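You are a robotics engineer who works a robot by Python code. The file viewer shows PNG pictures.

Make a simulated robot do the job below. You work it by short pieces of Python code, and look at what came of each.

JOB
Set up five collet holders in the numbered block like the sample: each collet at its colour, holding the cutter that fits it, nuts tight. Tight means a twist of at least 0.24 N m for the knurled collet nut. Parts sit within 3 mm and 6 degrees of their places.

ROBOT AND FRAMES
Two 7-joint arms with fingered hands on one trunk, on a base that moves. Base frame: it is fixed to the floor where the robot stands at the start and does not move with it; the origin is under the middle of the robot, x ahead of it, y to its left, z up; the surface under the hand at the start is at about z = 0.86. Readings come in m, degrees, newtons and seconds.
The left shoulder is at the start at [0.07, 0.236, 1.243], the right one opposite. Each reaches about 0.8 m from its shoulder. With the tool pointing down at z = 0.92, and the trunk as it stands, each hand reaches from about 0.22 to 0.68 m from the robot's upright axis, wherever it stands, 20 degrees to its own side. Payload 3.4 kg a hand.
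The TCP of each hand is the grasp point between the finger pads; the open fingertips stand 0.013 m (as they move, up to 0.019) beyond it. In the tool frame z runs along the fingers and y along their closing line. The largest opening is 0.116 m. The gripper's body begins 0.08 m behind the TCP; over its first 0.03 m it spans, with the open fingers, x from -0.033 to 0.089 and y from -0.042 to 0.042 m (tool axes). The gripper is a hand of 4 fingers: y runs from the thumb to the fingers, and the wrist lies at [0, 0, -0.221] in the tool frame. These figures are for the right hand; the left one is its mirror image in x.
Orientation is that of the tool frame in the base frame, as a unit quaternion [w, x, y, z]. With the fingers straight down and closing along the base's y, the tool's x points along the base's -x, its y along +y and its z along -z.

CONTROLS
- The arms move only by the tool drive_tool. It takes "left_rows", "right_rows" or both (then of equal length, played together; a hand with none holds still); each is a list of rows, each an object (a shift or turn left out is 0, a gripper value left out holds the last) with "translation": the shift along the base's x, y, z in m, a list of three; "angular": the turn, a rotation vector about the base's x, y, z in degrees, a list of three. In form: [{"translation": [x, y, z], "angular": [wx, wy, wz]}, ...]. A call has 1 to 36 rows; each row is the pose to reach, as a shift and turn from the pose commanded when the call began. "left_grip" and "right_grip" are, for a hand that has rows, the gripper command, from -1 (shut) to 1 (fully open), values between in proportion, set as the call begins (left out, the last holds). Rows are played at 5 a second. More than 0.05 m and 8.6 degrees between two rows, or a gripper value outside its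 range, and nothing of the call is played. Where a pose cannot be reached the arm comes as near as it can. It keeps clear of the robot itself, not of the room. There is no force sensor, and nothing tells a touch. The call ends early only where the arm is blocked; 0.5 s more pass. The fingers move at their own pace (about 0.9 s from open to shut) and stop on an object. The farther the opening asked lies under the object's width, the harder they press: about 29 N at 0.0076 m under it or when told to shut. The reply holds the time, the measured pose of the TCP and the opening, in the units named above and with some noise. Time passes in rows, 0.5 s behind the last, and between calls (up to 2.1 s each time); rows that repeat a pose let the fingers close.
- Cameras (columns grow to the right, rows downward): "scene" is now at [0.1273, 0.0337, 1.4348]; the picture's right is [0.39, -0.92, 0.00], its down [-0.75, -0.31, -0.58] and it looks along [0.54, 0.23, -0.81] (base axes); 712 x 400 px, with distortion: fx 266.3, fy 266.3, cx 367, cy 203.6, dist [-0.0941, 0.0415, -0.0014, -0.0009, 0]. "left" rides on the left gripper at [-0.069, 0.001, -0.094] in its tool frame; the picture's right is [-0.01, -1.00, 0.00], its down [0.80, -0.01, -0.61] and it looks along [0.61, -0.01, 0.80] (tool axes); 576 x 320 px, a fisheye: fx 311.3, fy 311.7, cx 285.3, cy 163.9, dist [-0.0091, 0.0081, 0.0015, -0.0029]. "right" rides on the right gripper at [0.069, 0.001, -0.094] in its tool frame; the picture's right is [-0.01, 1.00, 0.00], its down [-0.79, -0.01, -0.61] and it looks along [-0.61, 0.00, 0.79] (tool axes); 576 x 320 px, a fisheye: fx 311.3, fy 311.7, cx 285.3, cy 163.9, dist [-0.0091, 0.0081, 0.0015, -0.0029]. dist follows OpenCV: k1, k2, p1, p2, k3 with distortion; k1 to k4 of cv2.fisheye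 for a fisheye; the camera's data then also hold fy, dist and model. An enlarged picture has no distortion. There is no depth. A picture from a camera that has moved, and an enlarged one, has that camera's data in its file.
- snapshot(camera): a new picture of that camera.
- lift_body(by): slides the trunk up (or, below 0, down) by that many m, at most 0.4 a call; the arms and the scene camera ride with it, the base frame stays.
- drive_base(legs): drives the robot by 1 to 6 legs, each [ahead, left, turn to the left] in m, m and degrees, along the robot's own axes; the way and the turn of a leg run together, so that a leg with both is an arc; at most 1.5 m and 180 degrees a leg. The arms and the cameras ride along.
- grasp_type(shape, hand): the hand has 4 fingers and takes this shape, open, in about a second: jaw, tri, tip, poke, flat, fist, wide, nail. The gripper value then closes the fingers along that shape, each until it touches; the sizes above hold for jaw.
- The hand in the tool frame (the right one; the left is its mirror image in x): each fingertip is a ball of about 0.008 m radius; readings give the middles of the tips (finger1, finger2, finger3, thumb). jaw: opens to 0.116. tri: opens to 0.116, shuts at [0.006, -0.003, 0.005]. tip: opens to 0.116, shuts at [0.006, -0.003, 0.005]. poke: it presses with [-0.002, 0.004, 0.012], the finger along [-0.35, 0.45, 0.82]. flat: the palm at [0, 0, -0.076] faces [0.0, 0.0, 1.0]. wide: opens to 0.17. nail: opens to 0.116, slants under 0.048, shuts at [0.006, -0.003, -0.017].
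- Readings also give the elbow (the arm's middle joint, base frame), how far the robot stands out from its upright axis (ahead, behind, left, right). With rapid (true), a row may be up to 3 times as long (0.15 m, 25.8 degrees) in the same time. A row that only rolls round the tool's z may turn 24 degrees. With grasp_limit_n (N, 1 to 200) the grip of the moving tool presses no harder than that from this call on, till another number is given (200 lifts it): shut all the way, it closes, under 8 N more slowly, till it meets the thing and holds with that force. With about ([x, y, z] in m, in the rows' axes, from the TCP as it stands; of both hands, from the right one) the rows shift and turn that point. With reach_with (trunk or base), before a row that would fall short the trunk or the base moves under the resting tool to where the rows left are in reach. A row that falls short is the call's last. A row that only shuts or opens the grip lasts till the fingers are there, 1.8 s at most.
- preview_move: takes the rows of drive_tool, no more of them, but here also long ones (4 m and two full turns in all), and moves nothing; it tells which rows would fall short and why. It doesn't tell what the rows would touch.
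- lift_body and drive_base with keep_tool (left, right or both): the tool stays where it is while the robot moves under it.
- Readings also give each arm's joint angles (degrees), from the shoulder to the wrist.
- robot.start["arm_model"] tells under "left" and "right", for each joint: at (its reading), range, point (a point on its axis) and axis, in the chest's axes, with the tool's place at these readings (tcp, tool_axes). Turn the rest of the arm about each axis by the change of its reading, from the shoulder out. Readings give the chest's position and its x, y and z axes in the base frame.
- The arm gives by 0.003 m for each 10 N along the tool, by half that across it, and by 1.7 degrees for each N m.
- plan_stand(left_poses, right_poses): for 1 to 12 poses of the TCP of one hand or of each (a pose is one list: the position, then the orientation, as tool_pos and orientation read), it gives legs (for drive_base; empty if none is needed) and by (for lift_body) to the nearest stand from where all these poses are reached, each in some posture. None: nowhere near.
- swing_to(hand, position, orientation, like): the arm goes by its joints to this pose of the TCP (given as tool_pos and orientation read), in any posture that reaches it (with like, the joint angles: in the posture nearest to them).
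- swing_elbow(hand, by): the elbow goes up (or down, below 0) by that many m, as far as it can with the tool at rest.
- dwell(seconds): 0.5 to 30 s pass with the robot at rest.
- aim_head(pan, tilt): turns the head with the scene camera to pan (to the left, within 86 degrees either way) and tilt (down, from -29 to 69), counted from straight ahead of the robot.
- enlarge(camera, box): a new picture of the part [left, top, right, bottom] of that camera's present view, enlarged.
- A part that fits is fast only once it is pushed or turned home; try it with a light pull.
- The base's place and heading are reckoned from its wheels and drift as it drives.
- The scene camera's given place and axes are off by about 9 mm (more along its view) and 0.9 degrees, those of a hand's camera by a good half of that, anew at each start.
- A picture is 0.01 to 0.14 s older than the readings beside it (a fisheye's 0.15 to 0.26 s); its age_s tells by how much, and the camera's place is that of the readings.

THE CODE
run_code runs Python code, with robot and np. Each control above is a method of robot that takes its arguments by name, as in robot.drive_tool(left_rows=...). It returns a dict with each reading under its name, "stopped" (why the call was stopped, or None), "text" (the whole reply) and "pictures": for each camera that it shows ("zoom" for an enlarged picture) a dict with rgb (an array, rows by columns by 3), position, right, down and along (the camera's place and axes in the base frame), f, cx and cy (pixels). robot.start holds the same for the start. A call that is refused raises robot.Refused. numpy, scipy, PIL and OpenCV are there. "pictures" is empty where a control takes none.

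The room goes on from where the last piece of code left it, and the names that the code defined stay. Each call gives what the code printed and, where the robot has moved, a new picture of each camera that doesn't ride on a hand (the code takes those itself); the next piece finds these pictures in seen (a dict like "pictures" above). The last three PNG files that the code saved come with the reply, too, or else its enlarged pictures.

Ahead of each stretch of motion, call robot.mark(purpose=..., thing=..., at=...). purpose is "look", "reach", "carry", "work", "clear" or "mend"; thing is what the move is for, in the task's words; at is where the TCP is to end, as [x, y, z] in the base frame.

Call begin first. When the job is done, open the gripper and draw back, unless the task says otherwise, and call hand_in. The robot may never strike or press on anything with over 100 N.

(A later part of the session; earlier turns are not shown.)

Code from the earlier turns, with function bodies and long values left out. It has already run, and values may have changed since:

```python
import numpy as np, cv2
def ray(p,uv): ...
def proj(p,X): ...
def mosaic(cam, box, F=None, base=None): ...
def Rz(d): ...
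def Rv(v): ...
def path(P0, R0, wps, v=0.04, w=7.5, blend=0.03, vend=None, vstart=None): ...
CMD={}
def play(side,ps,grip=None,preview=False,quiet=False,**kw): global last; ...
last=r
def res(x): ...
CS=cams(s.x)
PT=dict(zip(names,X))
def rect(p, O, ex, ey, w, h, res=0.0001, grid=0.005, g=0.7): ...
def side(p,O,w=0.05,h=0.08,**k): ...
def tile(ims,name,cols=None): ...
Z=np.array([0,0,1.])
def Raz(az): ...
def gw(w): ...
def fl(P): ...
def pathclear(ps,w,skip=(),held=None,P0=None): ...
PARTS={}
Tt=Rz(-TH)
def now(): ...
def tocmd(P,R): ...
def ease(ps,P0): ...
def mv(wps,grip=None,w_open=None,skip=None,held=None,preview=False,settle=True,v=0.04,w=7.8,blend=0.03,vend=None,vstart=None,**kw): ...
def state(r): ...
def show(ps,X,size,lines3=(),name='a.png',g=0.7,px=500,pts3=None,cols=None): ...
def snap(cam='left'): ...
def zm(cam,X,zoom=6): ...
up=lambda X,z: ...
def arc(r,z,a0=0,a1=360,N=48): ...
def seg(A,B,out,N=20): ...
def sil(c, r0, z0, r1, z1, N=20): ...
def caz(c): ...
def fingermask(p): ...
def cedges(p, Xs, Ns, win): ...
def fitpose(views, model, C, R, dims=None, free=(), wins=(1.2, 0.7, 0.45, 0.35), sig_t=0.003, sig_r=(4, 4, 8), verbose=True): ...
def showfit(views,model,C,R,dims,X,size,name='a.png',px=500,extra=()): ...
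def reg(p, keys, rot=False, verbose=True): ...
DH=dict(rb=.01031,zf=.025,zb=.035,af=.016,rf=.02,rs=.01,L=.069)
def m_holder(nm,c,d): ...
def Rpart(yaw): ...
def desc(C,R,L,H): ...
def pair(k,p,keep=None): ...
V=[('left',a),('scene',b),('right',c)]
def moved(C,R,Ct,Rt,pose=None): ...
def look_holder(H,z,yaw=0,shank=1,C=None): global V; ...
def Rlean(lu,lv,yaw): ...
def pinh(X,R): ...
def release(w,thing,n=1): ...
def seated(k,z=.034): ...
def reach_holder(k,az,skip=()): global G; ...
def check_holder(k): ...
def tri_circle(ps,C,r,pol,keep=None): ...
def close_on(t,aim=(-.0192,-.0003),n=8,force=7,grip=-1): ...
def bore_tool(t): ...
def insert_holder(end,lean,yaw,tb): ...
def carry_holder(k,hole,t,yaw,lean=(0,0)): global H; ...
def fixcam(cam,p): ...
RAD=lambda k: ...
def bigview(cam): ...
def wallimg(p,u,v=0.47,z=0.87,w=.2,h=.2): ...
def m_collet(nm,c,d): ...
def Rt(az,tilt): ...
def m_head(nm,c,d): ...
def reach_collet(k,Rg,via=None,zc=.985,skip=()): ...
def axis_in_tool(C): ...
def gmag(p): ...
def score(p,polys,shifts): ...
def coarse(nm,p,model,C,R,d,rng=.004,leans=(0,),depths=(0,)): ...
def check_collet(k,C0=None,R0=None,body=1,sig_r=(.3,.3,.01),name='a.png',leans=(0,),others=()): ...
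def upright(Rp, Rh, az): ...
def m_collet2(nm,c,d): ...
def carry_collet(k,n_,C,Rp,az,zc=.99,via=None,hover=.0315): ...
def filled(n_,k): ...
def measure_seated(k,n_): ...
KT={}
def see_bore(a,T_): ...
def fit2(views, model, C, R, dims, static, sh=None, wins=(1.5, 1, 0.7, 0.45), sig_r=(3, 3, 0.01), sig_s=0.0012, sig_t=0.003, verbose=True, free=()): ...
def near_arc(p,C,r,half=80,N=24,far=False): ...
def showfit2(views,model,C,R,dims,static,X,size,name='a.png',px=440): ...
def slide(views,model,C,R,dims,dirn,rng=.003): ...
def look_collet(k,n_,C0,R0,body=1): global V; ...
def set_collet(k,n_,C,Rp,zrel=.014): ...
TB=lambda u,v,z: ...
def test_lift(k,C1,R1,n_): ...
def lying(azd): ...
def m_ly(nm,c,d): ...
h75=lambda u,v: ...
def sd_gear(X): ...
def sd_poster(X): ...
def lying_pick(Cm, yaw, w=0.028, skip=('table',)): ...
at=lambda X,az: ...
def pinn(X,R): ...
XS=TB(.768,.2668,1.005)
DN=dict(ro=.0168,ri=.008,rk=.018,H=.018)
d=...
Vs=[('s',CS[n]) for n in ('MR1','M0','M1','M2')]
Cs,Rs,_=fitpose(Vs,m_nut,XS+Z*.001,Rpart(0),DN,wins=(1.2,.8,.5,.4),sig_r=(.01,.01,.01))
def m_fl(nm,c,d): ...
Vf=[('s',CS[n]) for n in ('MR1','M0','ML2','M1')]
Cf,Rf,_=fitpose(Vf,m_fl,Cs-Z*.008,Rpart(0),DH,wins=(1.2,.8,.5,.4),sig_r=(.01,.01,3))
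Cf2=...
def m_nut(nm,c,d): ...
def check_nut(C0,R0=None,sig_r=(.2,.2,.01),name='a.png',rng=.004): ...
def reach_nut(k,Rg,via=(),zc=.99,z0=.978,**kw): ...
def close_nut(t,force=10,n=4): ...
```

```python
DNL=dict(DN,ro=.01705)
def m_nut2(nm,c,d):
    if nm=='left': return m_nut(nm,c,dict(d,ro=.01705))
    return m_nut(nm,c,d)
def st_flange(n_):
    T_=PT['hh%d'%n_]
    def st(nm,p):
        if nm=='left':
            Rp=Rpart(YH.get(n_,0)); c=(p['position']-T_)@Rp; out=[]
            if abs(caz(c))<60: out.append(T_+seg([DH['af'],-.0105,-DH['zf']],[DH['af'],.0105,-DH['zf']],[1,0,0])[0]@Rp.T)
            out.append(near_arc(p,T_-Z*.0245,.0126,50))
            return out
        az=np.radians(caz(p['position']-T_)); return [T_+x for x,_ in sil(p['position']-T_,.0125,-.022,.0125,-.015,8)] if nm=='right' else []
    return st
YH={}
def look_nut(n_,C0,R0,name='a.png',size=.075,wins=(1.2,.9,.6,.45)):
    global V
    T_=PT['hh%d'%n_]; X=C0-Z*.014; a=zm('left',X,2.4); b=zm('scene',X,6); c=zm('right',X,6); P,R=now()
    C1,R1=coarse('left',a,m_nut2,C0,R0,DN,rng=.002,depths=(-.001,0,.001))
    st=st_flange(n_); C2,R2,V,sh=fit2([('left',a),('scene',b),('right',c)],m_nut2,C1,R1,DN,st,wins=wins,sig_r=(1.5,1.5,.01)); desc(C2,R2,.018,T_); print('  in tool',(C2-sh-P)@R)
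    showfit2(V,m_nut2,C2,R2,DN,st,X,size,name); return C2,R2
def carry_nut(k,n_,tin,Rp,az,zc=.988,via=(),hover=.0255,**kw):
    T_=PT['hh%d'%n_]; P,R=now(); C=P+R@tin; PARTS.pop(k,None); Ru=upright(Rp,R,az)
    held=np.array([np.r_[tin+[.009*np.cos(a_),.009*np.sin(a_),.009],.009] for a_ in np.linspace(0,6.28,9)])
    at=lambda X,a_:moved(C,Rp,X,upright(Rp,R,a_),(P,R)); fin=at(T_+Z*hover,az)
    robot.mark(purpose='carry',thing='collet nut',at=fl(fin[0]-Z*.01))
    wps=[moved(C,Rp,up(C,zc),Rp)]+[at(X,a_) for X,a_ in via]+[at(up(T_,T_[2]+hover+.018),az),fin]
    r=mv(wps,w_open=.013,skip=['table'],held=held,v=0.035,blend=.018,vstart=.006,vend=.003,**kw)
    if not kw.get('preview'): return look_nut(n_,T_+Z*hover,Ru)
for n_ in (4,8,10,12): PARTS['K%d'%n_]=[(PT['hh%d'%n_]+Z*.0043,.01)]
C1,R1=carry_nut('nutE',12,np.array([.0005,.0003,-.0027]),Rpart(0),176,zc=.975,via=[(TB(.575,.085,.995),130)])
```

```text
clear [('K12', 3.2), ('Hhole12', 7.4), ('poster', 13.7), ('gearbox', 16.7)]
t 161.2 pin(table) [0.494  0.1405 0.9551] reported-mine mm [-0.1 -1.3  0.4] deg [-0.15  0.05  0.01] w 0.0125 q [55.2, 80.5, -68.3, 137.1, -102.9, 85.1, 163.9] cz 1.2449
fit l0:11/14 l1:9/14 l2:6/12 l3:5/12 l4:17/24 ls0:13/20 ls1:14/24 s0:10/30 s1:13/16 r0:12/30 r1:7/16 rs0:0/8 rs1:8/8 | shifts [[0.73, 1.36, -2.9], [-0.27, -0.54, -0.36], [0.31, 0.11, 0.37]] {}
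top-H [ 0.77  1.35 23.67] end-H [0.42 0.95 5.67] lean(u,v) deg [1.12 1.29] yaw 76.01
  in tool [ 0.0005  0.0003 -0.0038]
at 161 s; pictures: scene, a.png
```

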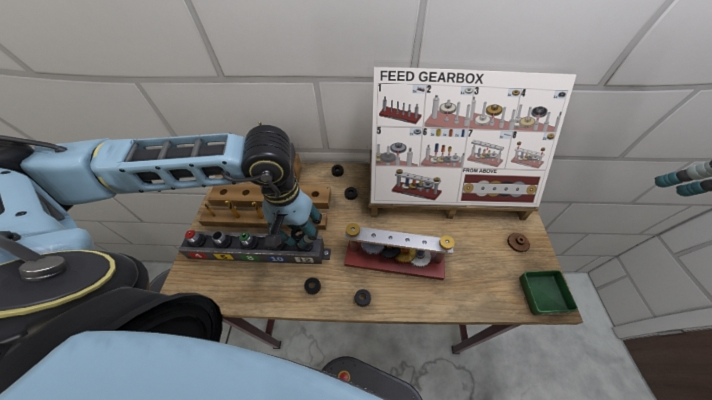

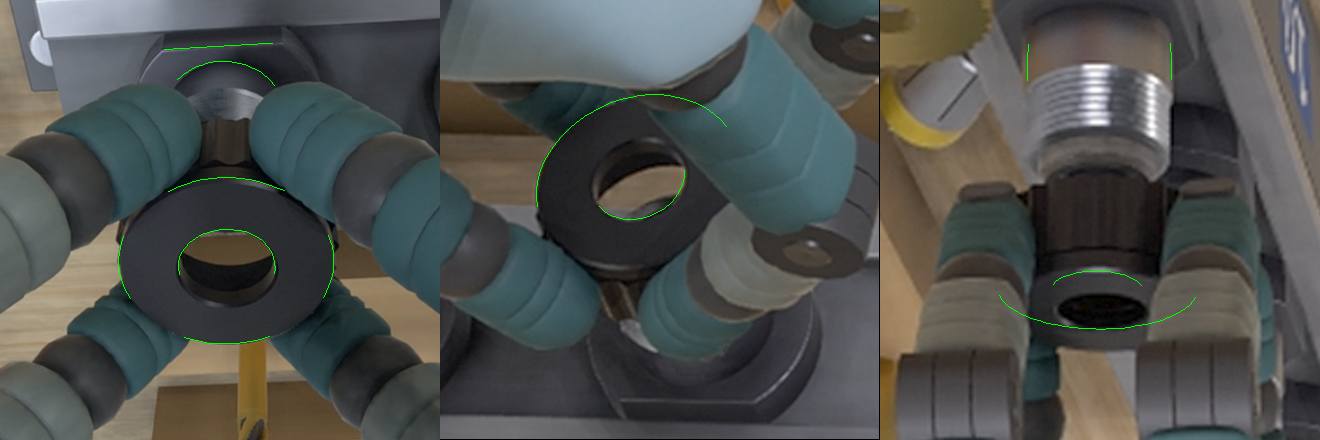

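```python
def m_nut2(nm,c,d):
    az=caz(c)
    if nm=='left': return m_nut(nm,c,dict(d,ro=.01700))
    return [arc(d['ro'],0,az+120,az+240,30),arc(d['ri'],0,az-80,az+80,20),arc(d['ri']+.0004,0,az+120,az+240,12)]
def look_nut(n_,C0,R0,name='a.png',size=.075,rng=.003,use=('scene','right')):
    global V,SHL
    T_=PT['hh%d'%n_]; X=C0-Z*.014; a=zm('left',X,2.4); P,R=now(); oth=[(nm,zm(nm,X,6)) for nm in use]
    C1,R1=coarse('left',a,m_nut2,C0,R0,DN,rng=rng,depths=(-.002,-.001,0,.001,.002))
    C1,R1,_=fitpose([('left',a)],m_nut2,C1,R1,DN,wins=(.6,.4),sig_r=(.5,.5,.01),verbose=False)
    ob=[(p,proj(p,coarse(nm,p,m_nut2,C1,R1,DN,rng=.002)[0])) for nm,p in oth]
    A=np.eye(3)/.0015**2; bb=A@C1
    for p,uv in ob:
        d=ray(p,uv); M=(np.eye(3)-np.outer(d,d))/.0003**2; A=A+M; bb=bb+M@p['position']
    C2=np.linalg.solve(A,bb); sh=C2-C1; print('left alone',np.round(Tt@(C1-T_)*1000,2),'with others',np.round(Tt@(C2-T_)*1000,2))
    st=st_flange(n_); C2,R2,V,sh=fit2([('left',a)]+oth,m_nut2,C2,R1,DN,st,sh=sh,wins=(.6,.45),sig_r=(1,1,.01)); desc(C2,R2,.018,T_); print('  in tool',(C2-sh-P)@R); SHL=sh
    showfit2(V,m_nut2,C2,R2,DN,st,X,size,name); return C2,R2
C1,R1=look_nut(12,PT['hh12']+Z*.0262,Rpart(0))
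```

```text
left alone [-0.25 -0.03 26.94] with others [-0.32  0.57 27.24]
fit l0:12/14 l1:8/14 l2:4/12 l3:5/12 l4:18/24 ls0:11/20 ls1:19/24 s0:8/30 s1:16/20 s2:8/12 r0:19/30 r1:20/20 r2:1/12 rs0:7/8 rs1:0/8 | shifts [[-0.59, 1.31, 0.17], [-0.28, 0.43, -0.03], [-0.57, 0.08, -0.1]] {}
top-H [-0.89  1.32 27.18] end-H [-1.27  1.    9.19] lean(u,v) deg [1.23 1.03] yaw -0.0
  in tool [ 0.0002  0.0003 -0.0042]
at 161 s; pictures: a.png
```

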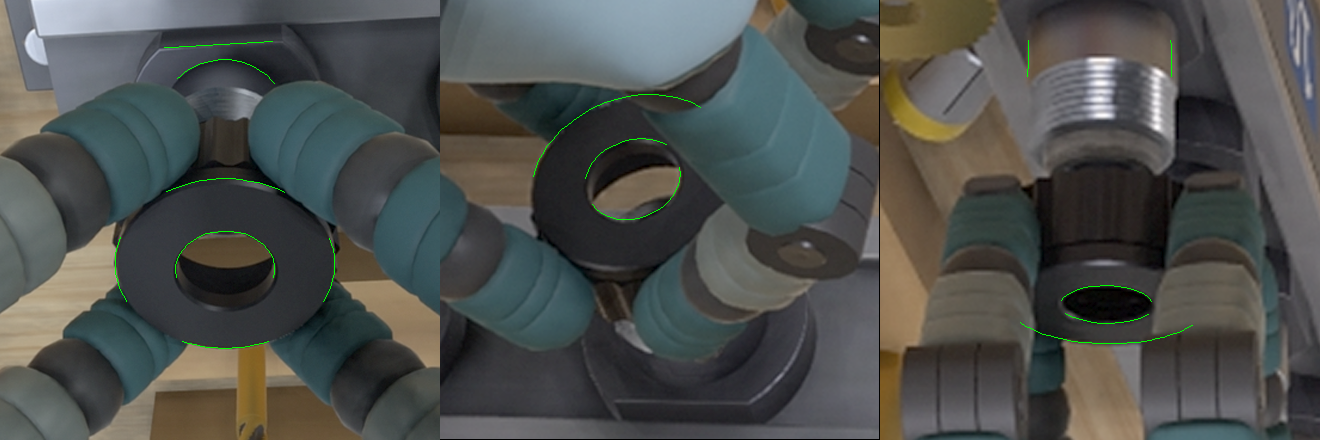

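```python
lib14=r'''
def reg_tm(cam,p,verbose=False):
    ref=CS['M1'] if cam=='scene' else CS['MR1']; sh=[]
    pts=[TB(.4882,v,.885) for v in (.139,.203,.267,.331,.395)]+[TB(.4882,.102,.9085),TB(.4882,.431,.9085),PT['scr1'],TB(.5385,.102,.9085),TB(.5815,.1025,.8853),PT['gbn']]
    for X in pts:
        uv=proj(p,X); H_,W_=p['rgb'].shape[:2]
        if not(26<uv[0]<W_-26 and 26<uv[1]<H_-26): continue
        ex,ey=p['right'],p['down']; d=(X-p['position'])@p['along']; res=d/p['f']/2
        A=rect(p,X,ex,-ey,96*res+1e-9,96*res+1e-9,res=res,grid=0).astype(np.float32).mean(2); B=rect(ref,X,ex,-ey,72*res+1e-9,72*res+1e-9,res=res,grid=0).astype(np.float32).mean(2)
        m=cv2.matchTemplate(A,B,cv2.TM_CCOEFF_NORMED); j,i=np.unravel_index(m.argmax(),m.shape)
        if m.max()>.93 and 0<i<24 and 0<j<24:
            par=lambda a,b,c:(a-c)/(2*(a-2*b+c)); sh.append([(i-12+par(*m[j,i-1:i+2]))/2,(j-12+par(*m[j-1:j+2,i]))/2])
    if verbose: print(cam,'tm',np.round(sh,2).tolist())
    if not sh: return p
    s=np.median(sh,0); q=dict(p); q['cx']=p['cx']+s[0]; q['cy']=p['cy']+s[1]; return q
def zr(cam,X,verbose=False):
    # registered enlargement (two tiles, so that landmarks are in it)
    W,H_=(712,400) if cam=='scene' else (576,320); c=proj(snap(cam),X-Z*.02); w,h=(115,80) if cam=='scene' else (85,80)
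    if cam=='right': c=(c+proj(snap(cam),TB(.5,.12,.91)))/2
    return reg_tm(cam,fixcam(cam,mosaic(cam,[c[0]-w/2,c[1]-h/2,c[0]+w/2,c[1]+h/2])),verbose)
def nut_z(n_,z0,rng=.004,name='a.png',verbose=False):
    T_=PT['hh%d'%n_]; out={}; ims=[]
    for nm in ('right','scene'):
        p=zr(nm,T_+Z*z0,verbose); zs=np.arange(z0-rng,z0+rng,.00005)
        s=np.array([score(p,[T_+Z*z+X for X,_ in m_nut2(nm,p['position']-T_-Z*z,DN)[:2]],np.zeros((1,2)))[0] for z in zs]); z=zs[s.argmax()]; out[nm]=(round(z*1000,2),round(float(s.max()),1))
        ims+=show([p],T_+Z*(z0-.01),.06,[T_+Z*z+X for X,_ in m_nut2(nm,p['position']-T_-Z*z,DN)[:2]],None,px=380)
    a=zm('left',T_+Z*z0,2.8); P,R=now(); C0=P+R@np.array([.0002,.0003,TZ[0]])
    C1,R1=coarse('left',a,m_nut2,C0,Rpart(0),DN,rng=.002,depths=np.arange(-.003,.0031,.001))
    C1,R1,_=fitpose([('left',a)],m_nut2,C1,R1,DN,wins=(.6,.4),sig_r=(.5,.5,.01),verbose=False); t=(C1-P)@R
    ims+=showfit([('left',a)],m_nut2,C1,R1,DN,T_+Z*(z0-.01),.06,None,px=380); tile(ims,name)
    print('nut top over nose',out,'| in tool',np.round(t*1000,2),'-> by hand',round((C1-T_)[2]*1000,2)); return out,t
TZ=[-.0042]
'''
open('lib14.py','w').write(lib14); exec(lib14)
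_=nut_z(12,.0272,rng=.0015,name='b.png',verbose=True)
P,R=now(); d_=TB(.00045,-.0008,0)
r=mv([(P+d_-Z*.004,R),(P+d_-Z*(.0272-.0165),R)],v=0.005,blend=.002,vend=.002)
_=nut_z(12,.0175,rng=.0025)
```

```text
right tm [[-1.18, 0.07], [-1.11, 0.26], [-1.13, -0.03], [-1.12, 0.13], [-0.94, -0.1], [-1.24, -0.08], [-0.91, -0.47], [-0.57, 0.01], [-1.41, -0.06], [-1.06, 0.07], [-1.37, -0.2]]
scene tm [[-1.2, -0.36], [-1.1, -0.32], [-0.95, -0.01], [-1.05, 0.15], [-1.09, -0.06], [-1.09, -0.49], [-1.02, -0.65], [-1.58, -0.73]]
nut top over nose {'right': (np.float64(27.5), 10.2), 'scene': (np.float64(26.85), 8.7)} | in tool [ 0.29  0.33 -4.1 ] -> by hand 26.9
t 162.5 pin(table) [0.4944 0.1397 0.9444] reported-mine mm [-0.7  1.2 -0.4] deg [-0.17  0.12  0.06] w 0.0125 q [53.9, 79.8, -69.2, 136.3, -104.8, 83.9, 163.9] cz 1.2449
nut top over nose {'right': (np.float64(16.35), 10.0), 'scene': (np.float64(15.7), 7.7)} | in tool [ 0.16  0.37 -4.27] -> by hand 16.37
at 163 s; pictures: scene, b.png, a.png
```

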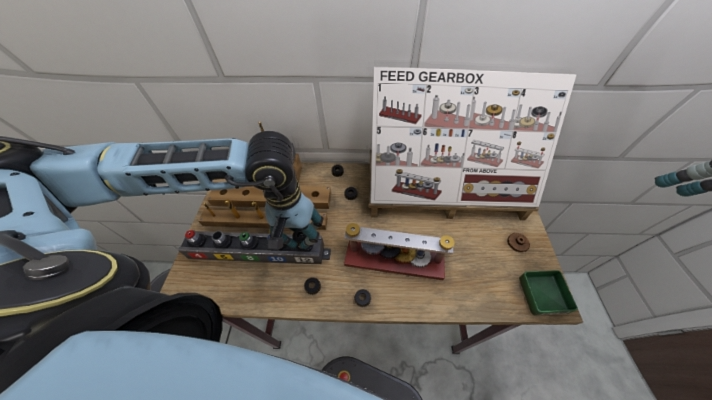

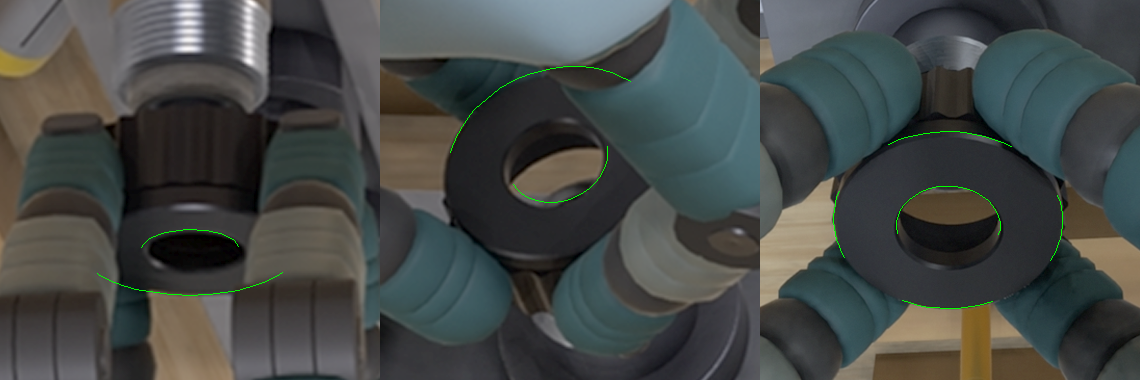

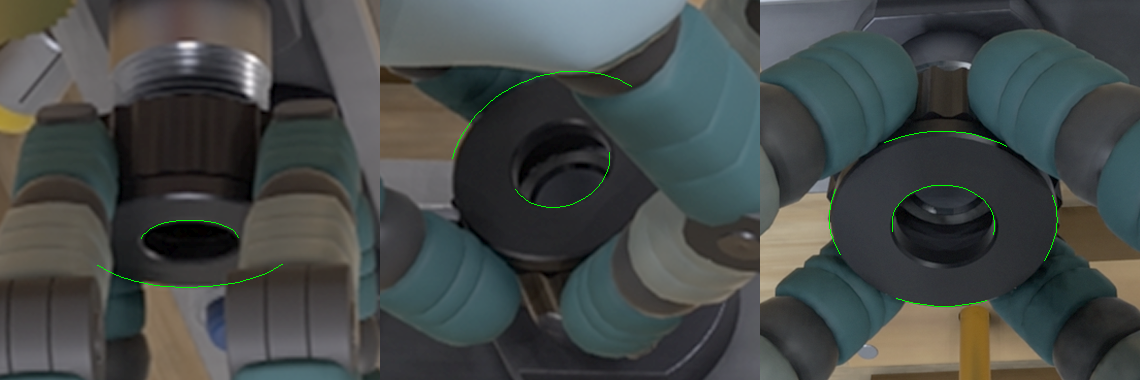

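```python
P,R=now(); r=mv([(P-Z*.0025,R)],v=0.003); _=nut_z(12,.0148,rng=.0025)
```

```text
t 163.9 pin(table) [0.4944 0.1397 0.9419] reported-mine mm [-0.7  1.2 -0.4] deg [-0.1   0.03  0.21] w 0.0125 q [53.7, 79.6, -69.4, 136.2, -105.2, 83.7, 164.0] cz 1.245
nut top over nose {'right': (np.float64(14.1), 9.9), 'scene': (np.float64(13.8), 7.8)} | in tool [ 0.11  0.36 -4.2 ] -> by hand 13.8
at 164 s; pictures: scene, a.png
```

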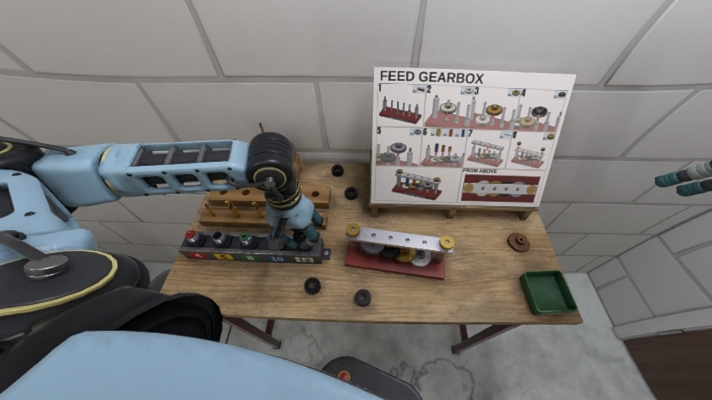

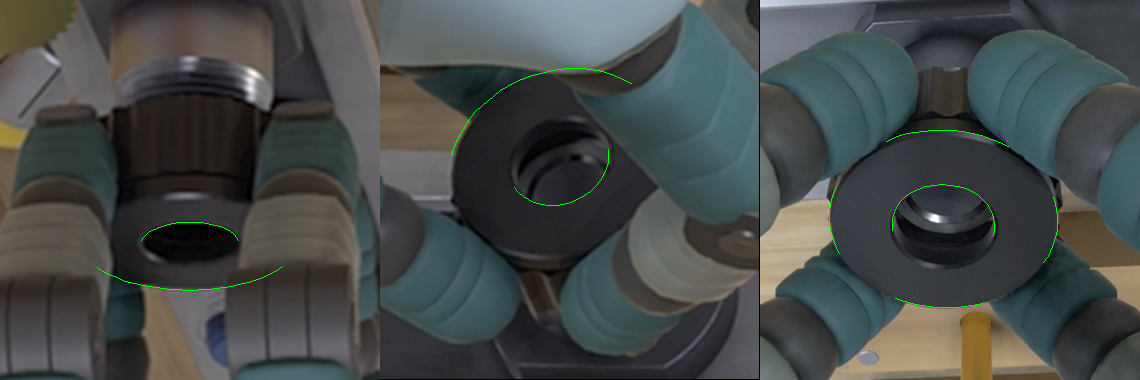

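```python
P,R=now(); r=mv([(P-Z*.0025,R)],v=0.003); _=nut_z(12,.0125,rng=.0025)
```

```text
t 164.8 pin(table) [0.4944 0.1397 0.9394] reported-mine mm [-1.2 -0.7  1.3] deg [-0.15 -0.1   0.05] w 0.0125 q [53.5, 79.6, -69.5, 136.2, -105.5, 83.7, 164.0] cz 1.2448
nut top over nose {'right': (np.float64(14.35), 9.9), 'scene': (np.float64(13.45), 7.8)} | in tool [ 0.14  0.25 -4.65] -> by hand 11.75
at 165 s; pictures: scene, a.png
```

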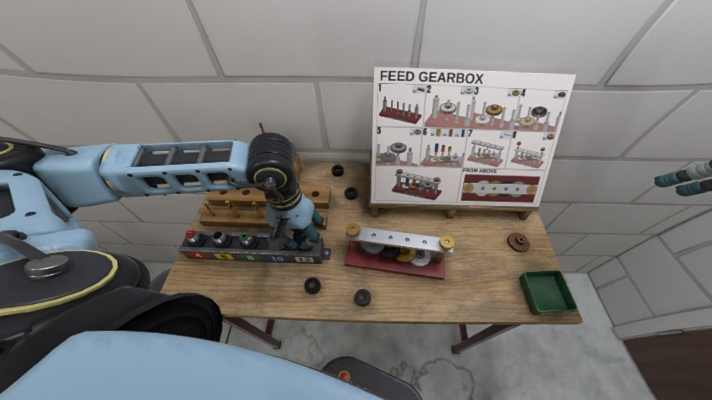

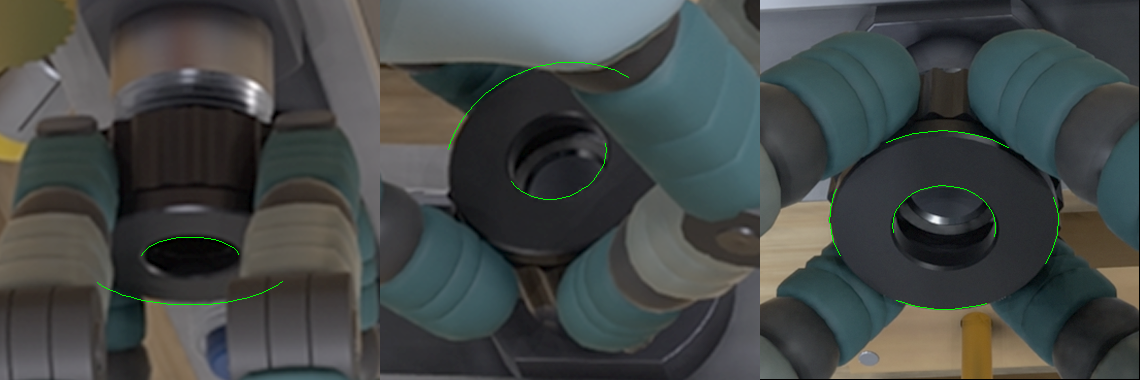

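```python
def roll_steps(total,vmax=23.5,a=(10,18)):
    s=np.sign(total); T=abs(total)
    for n in range(1,40):
        v=np.array([min(vmax,*( [a[i]] if i<len(a) else [vmax]),*([a[n-1-i]] if n-1-i<len(a) else [vmax])) for i in range(n)],float)
        if v.sum()>=T: return s*np.cumsum(v*T/v.sum())
def roll(total,grip=None,dz=0,preview=False,tail=0,lead=0,vmax=23.5,a=(10,18),**kw):
    # total>0: clockwise seen from above, about the tool's z
    P,R=CMD['left']; th=np.r_[[0]*lead,roll_steps(total,vmax,a)]
    ps=[(P+Z*dz*t/total,R@Rv([0,0,t])) for t in th]; ps+=[ps[-1]]*tail
    if preview: return play('left',ps,preview=True)
    r=play('left',ps,grip=grip,quiet=True,**kw); state(r); return r
print([l for l in last['text'].split('\n') if 'allow' in l])
roll(330,preview=True)
robot.mark(purpose='work',thing='collet nut',at=fl(now()[0]))
r=roll(330,tail=1); _=nut_z(12,.0125,rng=.003); print(r['left_fingertips'])
```

```text
["left joints allow a turn about the tool's z of: [330.0, 0.0]"]
16 rows: left hand would fall short: row 9, 10, 11, 12, 13, 14, 15, 16 (row 9: joint 6, 7 at its end (1 is at the shoulder); short by 0.001 m and 147.0 degrees; another posture of the arm reaches the last pose; with reach_with the robot looks for a place from which the rows are in reach)
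t 168.7 pin(table) [0.4964 0.1302 0.9394] reported-mine mm [-2.   1.   0.5] deg [-0.05  0.04 -0.02] w 0.0117 q [62.7, 79.9, -78.7, 136.3, -104.6, 82.4, -165.5] cz 1.2401
nut top over nose {'right': (np.float64(15.45), 5.7), 'scene': (np.float64(12.3), 5.9)} | in tool [-0.53  0.34 -5.35] -> by hand 12.45
[[-0.0193, 0.0107, 0.0039], [0.0188, 0.0135, 0.0044], [0.0194, -0.0138, 0.0033], [-0.0188, -0.0116, 0.0034]]
at 169 s; pictures: scene, a.png
```

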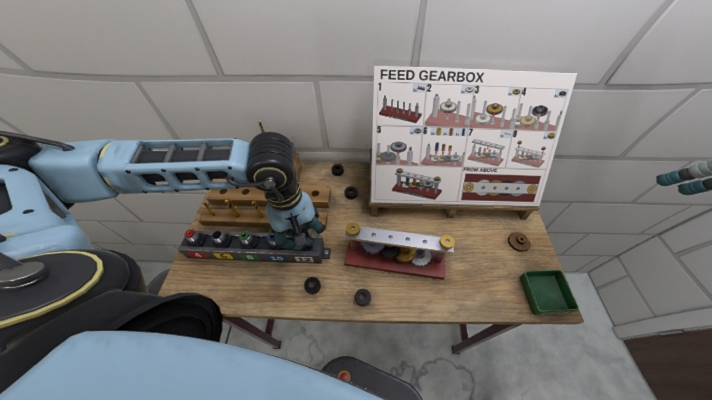

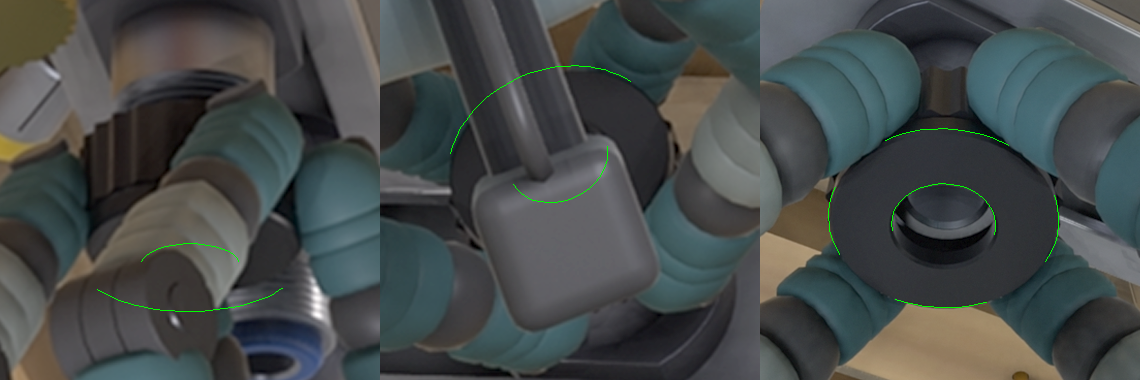

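```python
r=roll(-330,grip=gw(.027),lead=1,tail=1); TZ[0]=-.005; _=nut_z(12,.012,rng=.002); print(r['left_fingertips'])
```

```text
t 173.4 pin(table) [0.4944 0.1397 0.9394] reported-mine mm [-1.3 -0.3 -1.1] deg [ 0.06 -0.3   0.51] w 0.0268 q [55.1, 79.7, -71.2, 136.4, -105.7, 83.6, 164.7] cz 1.2402
nut top over nose {'right': (np.float64(12.25), 9.7), 'scene': (np.float64(11.25), 8.0)} | in tool [-0.22  0.22 -6.15] -> by hand 13.25
[[-0.0196, 0.0226, 0.0048], [0.0191, 0.022, 0.0039], [0.019, -0.0221, 0.004], [-0.0195, -0.0224, 0.0049]]
at 173 s; pictures: scene, a.png
```

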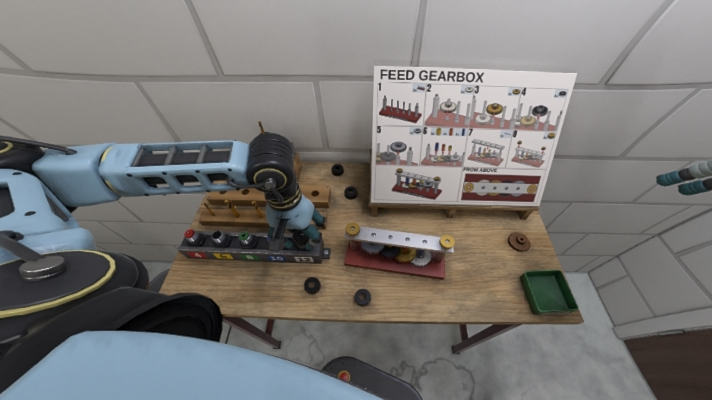

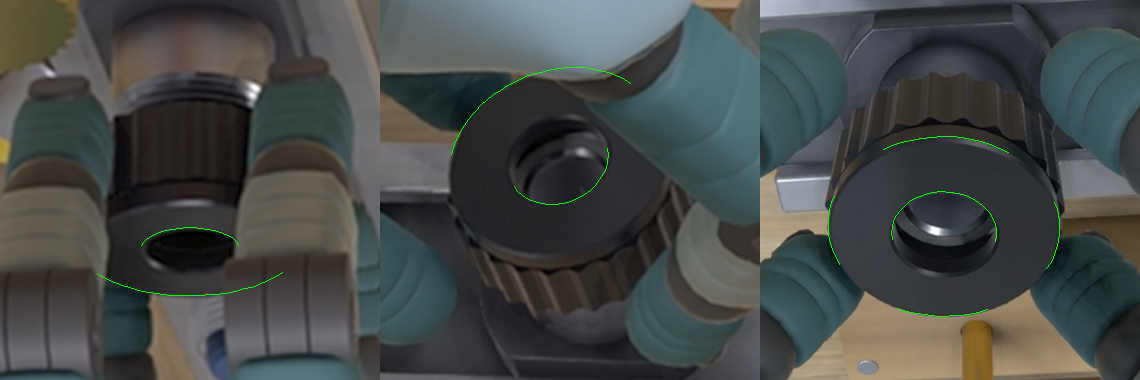

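```python
def grip_roll(total,force=10,pitch=.002,lead=2,tail=0,press=.0003,**kw):
    P,R=CMD['left']; th=np.r_[[0]*lead,roll_steps(total,**kw)]
    ps=[(P-Z*(pitch*t/360+press*(t>0)),R@Rv([0,0,t])) for t in th]; ps+=[ps[-1]]*tail
    r=play('left',ps,grip=-1,quiet=True,grasp_limit_n=force); state(r); return r
try:
    r=grip_roll(330)
except robot.Refused as e: print('refused',e)
print(last['left_fingertips'])
```

```text
t 178.1 pin(table) [0.4964 0.1302 0.9373] reported-mine mm [ 0.8 -0.5 -1.5] deg [ 0.01 -0.13  0.1 ] w 0.0103 q [59.1, 79.6, -76.4, 135.9, -106.0, 82.1, -165.4] cz 1.2447
[[-0.0188, 0.0126, 0.0037], [0.0191, 0.0149, 0.0045], [0.0187, -0.0145, 0.0039], [-0.019, -0.0095, 0.0045]]
at 178 s; pictures: scene
```

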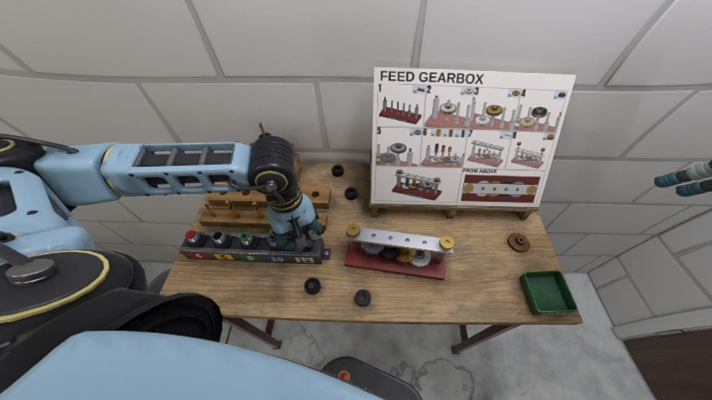

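```python
r=roll(-330,grip=gw(.027),lead=1,tail=1,dz=.001); TZ[0]=-.005; _=nut_z(12,.010,rng=.002,verbose=False)
```

```text
t 182.8 pin(table) [0.4944 0.1397 0.9383] reported-mine mm [ 0.4 -1.3 -0.6] deg [ 0.01 -0.32  0.45] w 0.0282 q [55.1, 79.5, -71.3, 136.4, -105.9, 83.5, 164.8] cz 1.2406
nut top over nose {'right': (np.float64(11.4), 9.2), 'scene': (np.float64(10.65), 7.9)} | in tool [-0.03 -0.38 -6.08] -> by hand 12.05
at 183 s; pictures: scene, a.png
```

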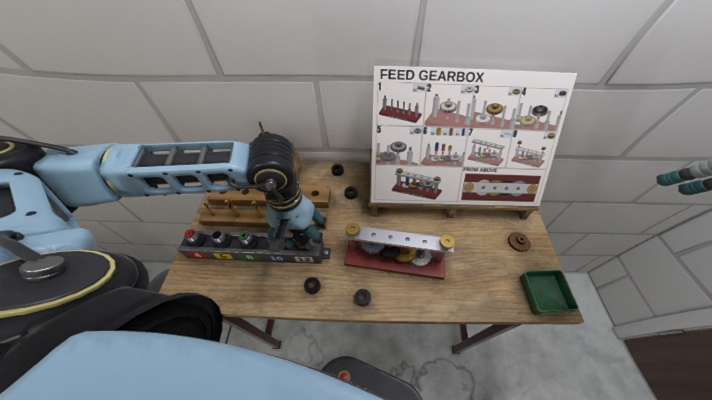

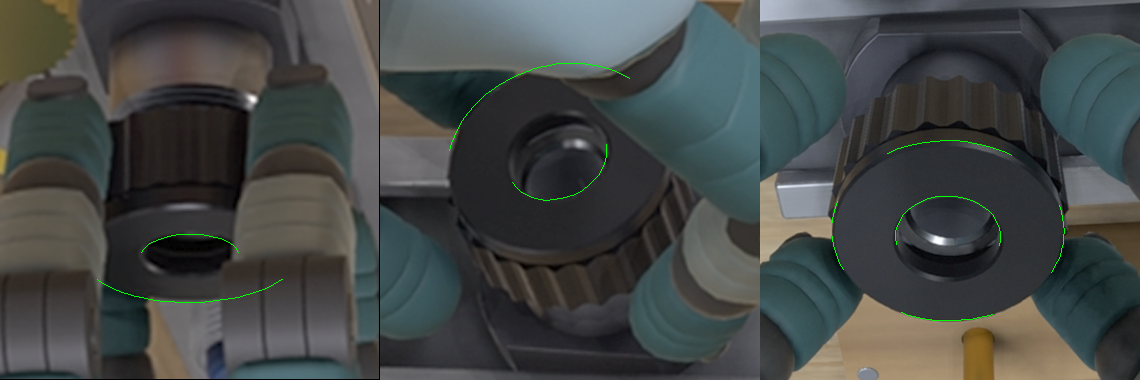

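```python
def m_body(nm,c,d):
    az=caz(c); out=[arc(.0129,-d['zt'],az-50,az+50,20)]
    if nm=='left': out+=[seg([d['af'],-.0105,-d['zf']],[d['af'],.0105,-d['zf']],[1,0,0])]
    if nm=='scene': out=[seg([d['af'],-.0105,-d['zf']],[d['af'],.0105,-d['zf']],[1,0,0])]
    return out
T_=PT['hh12']; p=zr('right',T_+Z*.01); s_=zr('scene',T_+Z*.01)
ims=[side(p,T_-Z*.008,.05,.07,res=.0001,grid=.005,g=.55),side(CS['MR1'],PT['h5']-Z*.008,.05,.07,res=.0001,grid=.005,g=.55),side(CS['MR1'],Cf-Z*.008,.05,.07,res=.0001,grid=.005,g=.55)]
tile(ims,'a.png')
for pp,X in ((p,T_),(CS['MR1'],PT['h5']),(CS['MR1'],Cf)):
    d=X-pp['position']; print(np.degrees(np.arctan2(-d[2],np.hypot(d[0],d[1]))))
show([s_,zm('left',T_,2.5)],T_-Z*.015,.07,[T_+x@Rpart(0).T for x,_ in m_fl('s',np.array([1,.1,1]),DH)],'b.png',px=500)
```

```text
26.421536070046912
24.957747762922324
17.18045408494605
at 183 s; pictures: a.png, b.png
```

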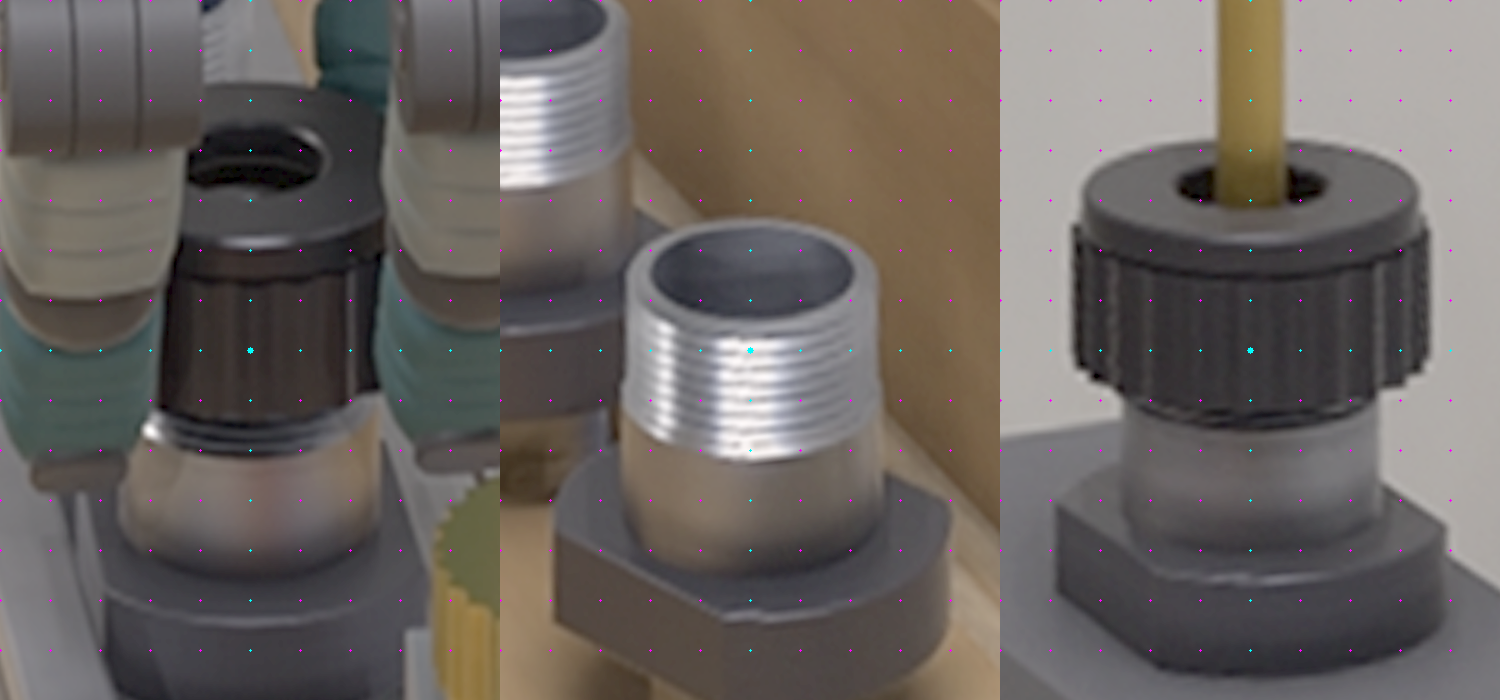

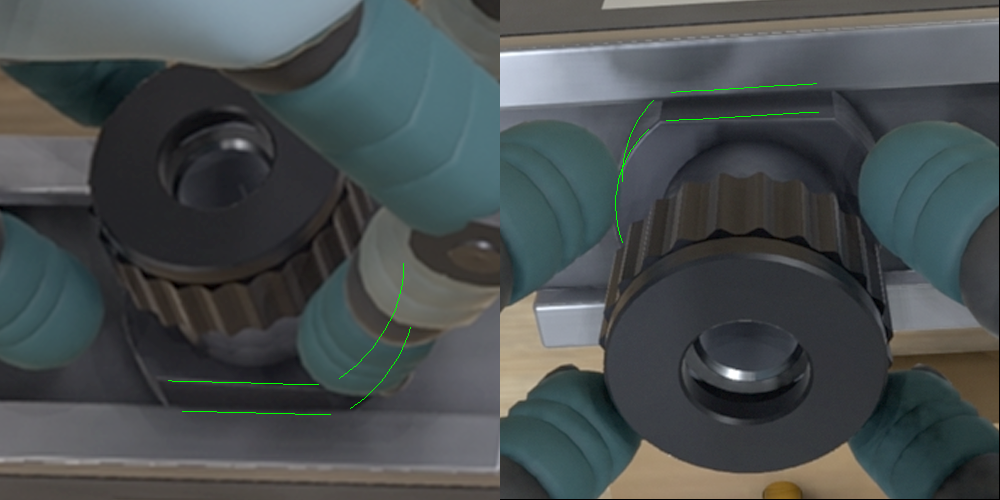

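```python
def nut_xyz(n_,z0,name='a.png',use=('scene','right')):
    T_=PT['hh%d'%n_]; VV=[(nm,zr(nm,T_+Z*z0)) for nm in use]; m=lambda nm,c,d:m_nut2(nm,c,d)[:2]
    zs=np.arange(z0-.002,z0+.002,.0001); z=zs[np.argmax([sum(score(p,[T_+Z*z+X for X,_ in m(nm,p['position']-T_-Z*z,DN)],np.zeros((1,2)))[0] for nm,p in VV) for z in zs])]
    C,R,_=fitpose(VV,m,T_+Z*z,Rpart(0),DN,wins=(.8,.6,.5),sig_r=(.01,.01,.01),sig_t=.001); print('nut top-nose',np.round(Tt@(C-T_)*1000,2))
    ims=showfit(VV,m,C,R,DN,T_,.06,None,px=360)+[side(VV[-1][1],T_-Z*.008,.045,.06,res=.000166,grid=.005,g=.5)]; tile(ims,name); return C-T_
m=lambda nm,c,d:m_nut2(nm,c,d)[:2]
C,R,_=fitpose([('scene',CS['M1']),('right',CS['MR1'])],m,Cs,Rpart(0),DN,wins=(.8,.6,.5),sig_r=(.01,.01,.01),sig_t=.001); print('sample, same method',(C-Cf)*1000)
_=nut_xyz(12,.011,'b.png')
r=grip_roll(330,pitch=.0015); print(r['left_fingertips'])
r=roll(-330,grip=gw(.027),lead=1,tail=1,dz=.0005); _=nut_xyz(12,.0097)
```

```text
fit [('s0', '29/30'), ('s1', '18/20'), ('r0', '27/30'), ('r1', '18/20')] {}
sample, same method [-0.1636 -0.3207  8.4003]
fit [('s0', '8/30'), ('s1', '19/20'), ('r0', '18/30'), ('r1', '9/20')] {}
nut top-nose [-0.18 -0.22 11.18]
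t 187.7 pin(table) [0.4964 0.1302 0.9366] reported-mine mm [-1.8 -2.2 -0.2] deg [-0.36  0.06  0.14] w 0.01 q [62.4, 80.1, -79.0, 136.2, -105.0, 81.7, -165.5] cz 1.2416
[[-0.0194, 0.0113, 0.003], [0.0191, 0.0122, 0.0041], [0.0194, -0.0126, 0.0022], [-0.0204, -0.0089, 0.0045]]
t 192.4 pin(table) [0.4944 0.1397 0.9371] reported-mine mm [ 0.1 -0.3 -0.3] deg [ 0.04 -0.17  0.23] w 0.0271 q [51.2, 79.0, -67.8, 135.9, -106.4, 83.8, 164.2] cz 1.2428
fit [('s0', '7/30'), ('s1', '20/20'), ('r0', '20/30'), ('r1', '13/20')] {}
nut top-nose [-0.56 -0.15  9.93]
at 192 s; pictures: scene, b.png, a.png
```

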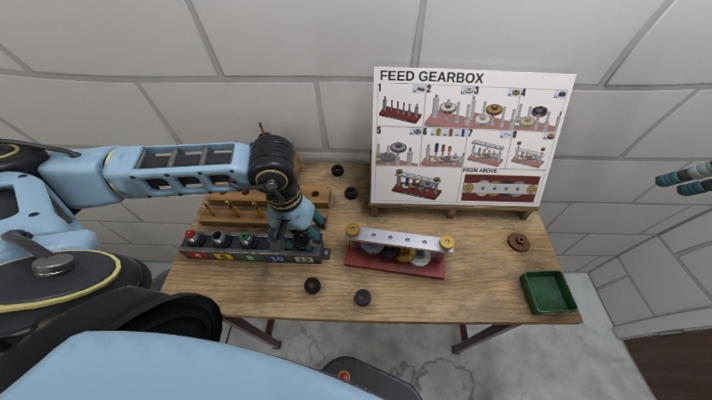

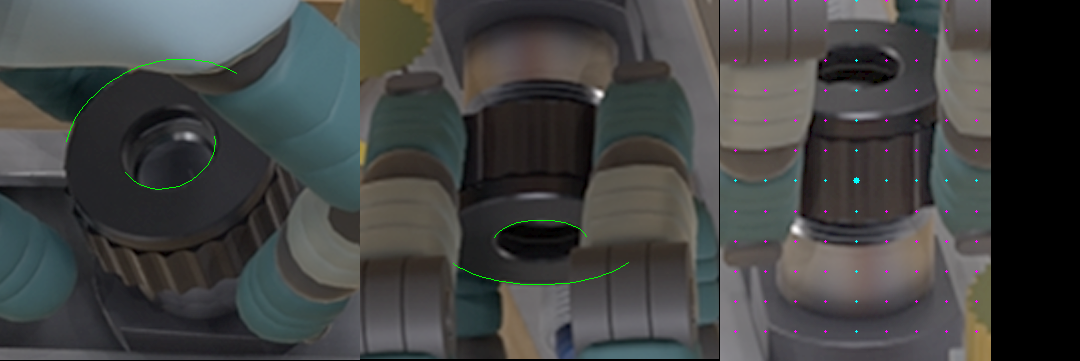

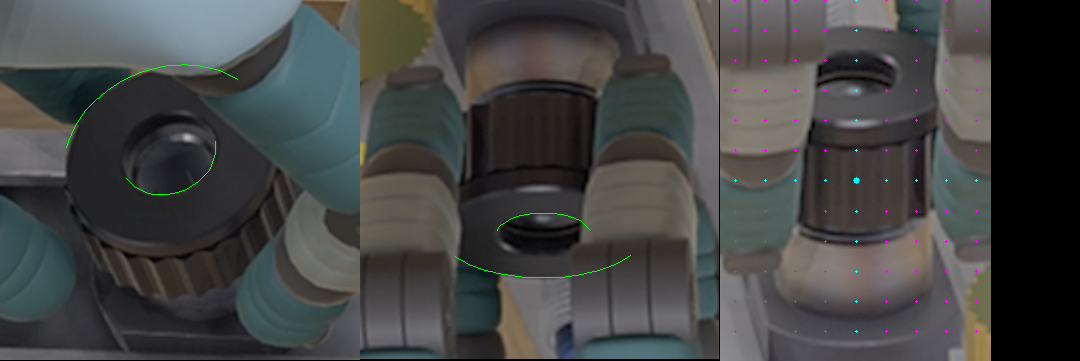

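```python
r=grip_roll(333,pitch=.0015); print(r['left_fingertips'])
TURN={12:1323}
PARTS['N12']=[(PT['hh12']+Z*.0087,.018)]
def azof(R): x=Tt@R[:,0]; return np.degrees(np.arctan2(-x[1],-x[0]))
def fastpath(start,wps_az,v=0.04,vend=None,vstart=None,blend=.02,w=23):
    # wps_az: (TCP position, unwrapped az); hand upright, rolls quickly
    out=[]; Pp,ap=start
    for P,a_ in wps_az:
        n=int(abs(a_-ap)//120)+1
        for i in range(1,n+1): out.append((Pp+(P-Pp)*i/n,Raz(ap+(a_-ap)*i/n)))
        Pp,ap=P,a_
    return path(start[0],Raz(start[1]),out,v=v,w=w,blend=blend,vend=vend,vstart=vstart)
def run(ps,grip=None,w_open=None,skip=None,held=None,preview=False,settle=True,**kw):
    if settle: ps=ease(ps,now())
    if skip is not None:
        c=pathclear(ps,w_open,skip,held,now()); print(len(ps),'rows, clear',c)
        if c[0][1]<0.5 and not preview: raise Exception('too close')
    if preview: return
    r=play('left',[tocmd(*p) for p in ps],grip=grip,quiet=True,**kw); state(r); return r
P,R=now(); print(azof(R),Tt@R[:,2],Tt@P)
```

```text
t 197.1 pin(table) [0.496  0.1311 0.9354] reported-mine mm [-0.2 -0.4 -1.2] deg [-0.24 -0.25 -0.04] w 0.0112 q [59.8, 80.0, -76.8, 136.3, -105.9, 81.8, -168.6] cz 1.2419
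[[-0.019, 0.0112, 0.0035], [0.019, 0.0129, 0.0046], [0.0194, -0.0131, 0.0034], [-0.02, -0.0108, 0.0034]]
-156.9999999999992 [-0. -0. -1.] [0.5132 0.1387 0.9404]
at 197 s; pictures: scene
```

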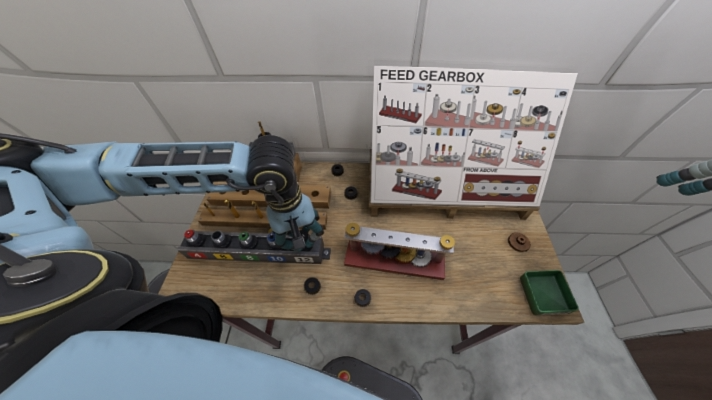

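```python
def leave_to(k,az,tl,via,az0,zc=.965,wopen=.032):
    P,R=now(); Rg=Rt(az,tl); G=PT[k]-Z*.0065
    robot.mark(purpose='clear',thing='collet nut',at=fl(up(P,.985)))
    p1=[(P,R)]+fastpath((P,az0),[(up(P,.972),az0+25)]+[(X,az0+25+(az-az0-25)*f) for X,f in via],v=.04,vend=.03,vstart=.01,blend=.012)
    p2=path(*p1[-1],[pinn(up(G,zc),Rg),pinn(G,Rg)],v=.04,w=7.8,blend=.02,vstart=.03,vend=.005)
    return p1+p2
ps=leave_to('nutD',95,4,[(TB(.545,.13,.995),.7),(TB(.61,.095,.995),1)],-157)
print([round(azof(R)) for _,R in ps])
print(pathclear(ps[2:],.033,['table'],None,ps[1]))
robot.mark(purpose='reach',thing='collet nut',at=fl(ps[-1][0]))
r=run(ps,grip=gw(.032))
C1,R1=check_nut(PT['nutD'])
_=nut_xyz(12,.0086,'b.png')
```

```text
[-157, -147, -130, -107, -84, -62, -39, -16, 7, 30, 52, 75, 95, 95, 95, 95, 95, 95, 95, 95]
[('nutD', 4.7), ('N12', 6.4), ('poster', 6.7), ('K12', 15.5)]
Traceback (most recent call last):
  File "code105", line 12, in <module>
    r=run(ps,grip=gw(.032))
  File "code104", line 20, in run
    r=play('left',[tocmd(*p) for p in ps],grip=grip,quiet=True,**kw); state(r); return r
Refused: row 2 steps farther than a row can; nothing moved
at 197 s; pictures: scene
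```

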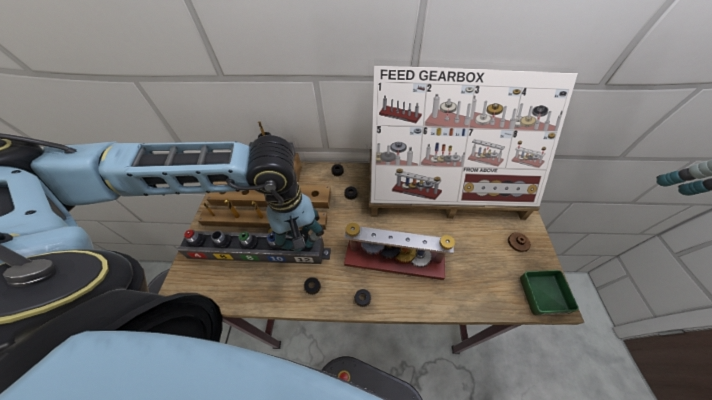

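```python
def unwind_then(az0,az1,wps,**kw):
    # roll in place from az0 to az1, flowing into a path
    P,R=now(); th=roll_steps(az1-az0,a=(10,18)); p1=[(P,R)]+[(P,Rz(t)@R) for t in th]
    return p1+path(*p1[-1],wps,**kw)
k='nutD'; Rg=Rt(95,4); G=PT[k]-Z*.0065; P,R=now()
ps=unwind_then(-157,35,[(up(P,.985),Raz(48)),(TB(.60,.10,.995),Raz(85)),pinn(up(G,.965),Rg),pinn(G,Rg)],v=.04,w=8,blend=.02,vend=.005)
print(len(ps),pathclear(ps[2:],.033,['table'],None,ps[1]))
r=run(ps,grip=gw(.032))
C1,R1=check_nut(PT['nutD'])
_=nut_xyz(12,.0086,'b.png')
```

```text
25 [('N12', 4.2), ('nutD', 4.7), ('K10', 6.6), ('poster', 6.7)]
t 203.3 pin(table) [0.6934 0.0639 0.8698] reported-mine mm [-1.4 -0.8  0.7] deg [ 0.08 -0.14  0.11] w 0.0327 q [61.2, 44.3, -73.5, 81.0, -107.7, 79.2, 61.4] cz 1.2417
fit [('l0', '14/14'), ('l1', '14/14'), ('l2', '4/12'), ('l3', '9/12'), ('l4', '11/24')] {}
top-map [ 0.61  2.26 -0.58] in tool [-0.0018 -0.0008 -0.0016] lean [-0.1   0.45]
fit [('s0', '30/30'), ('s1', '20/20'), ('r0', '24/30'), ('r1', '10/20')] {}
nut top-nose [-0.81 -0.18  8.56]
at 203 s; pictures: scene, a.png, b.png
```

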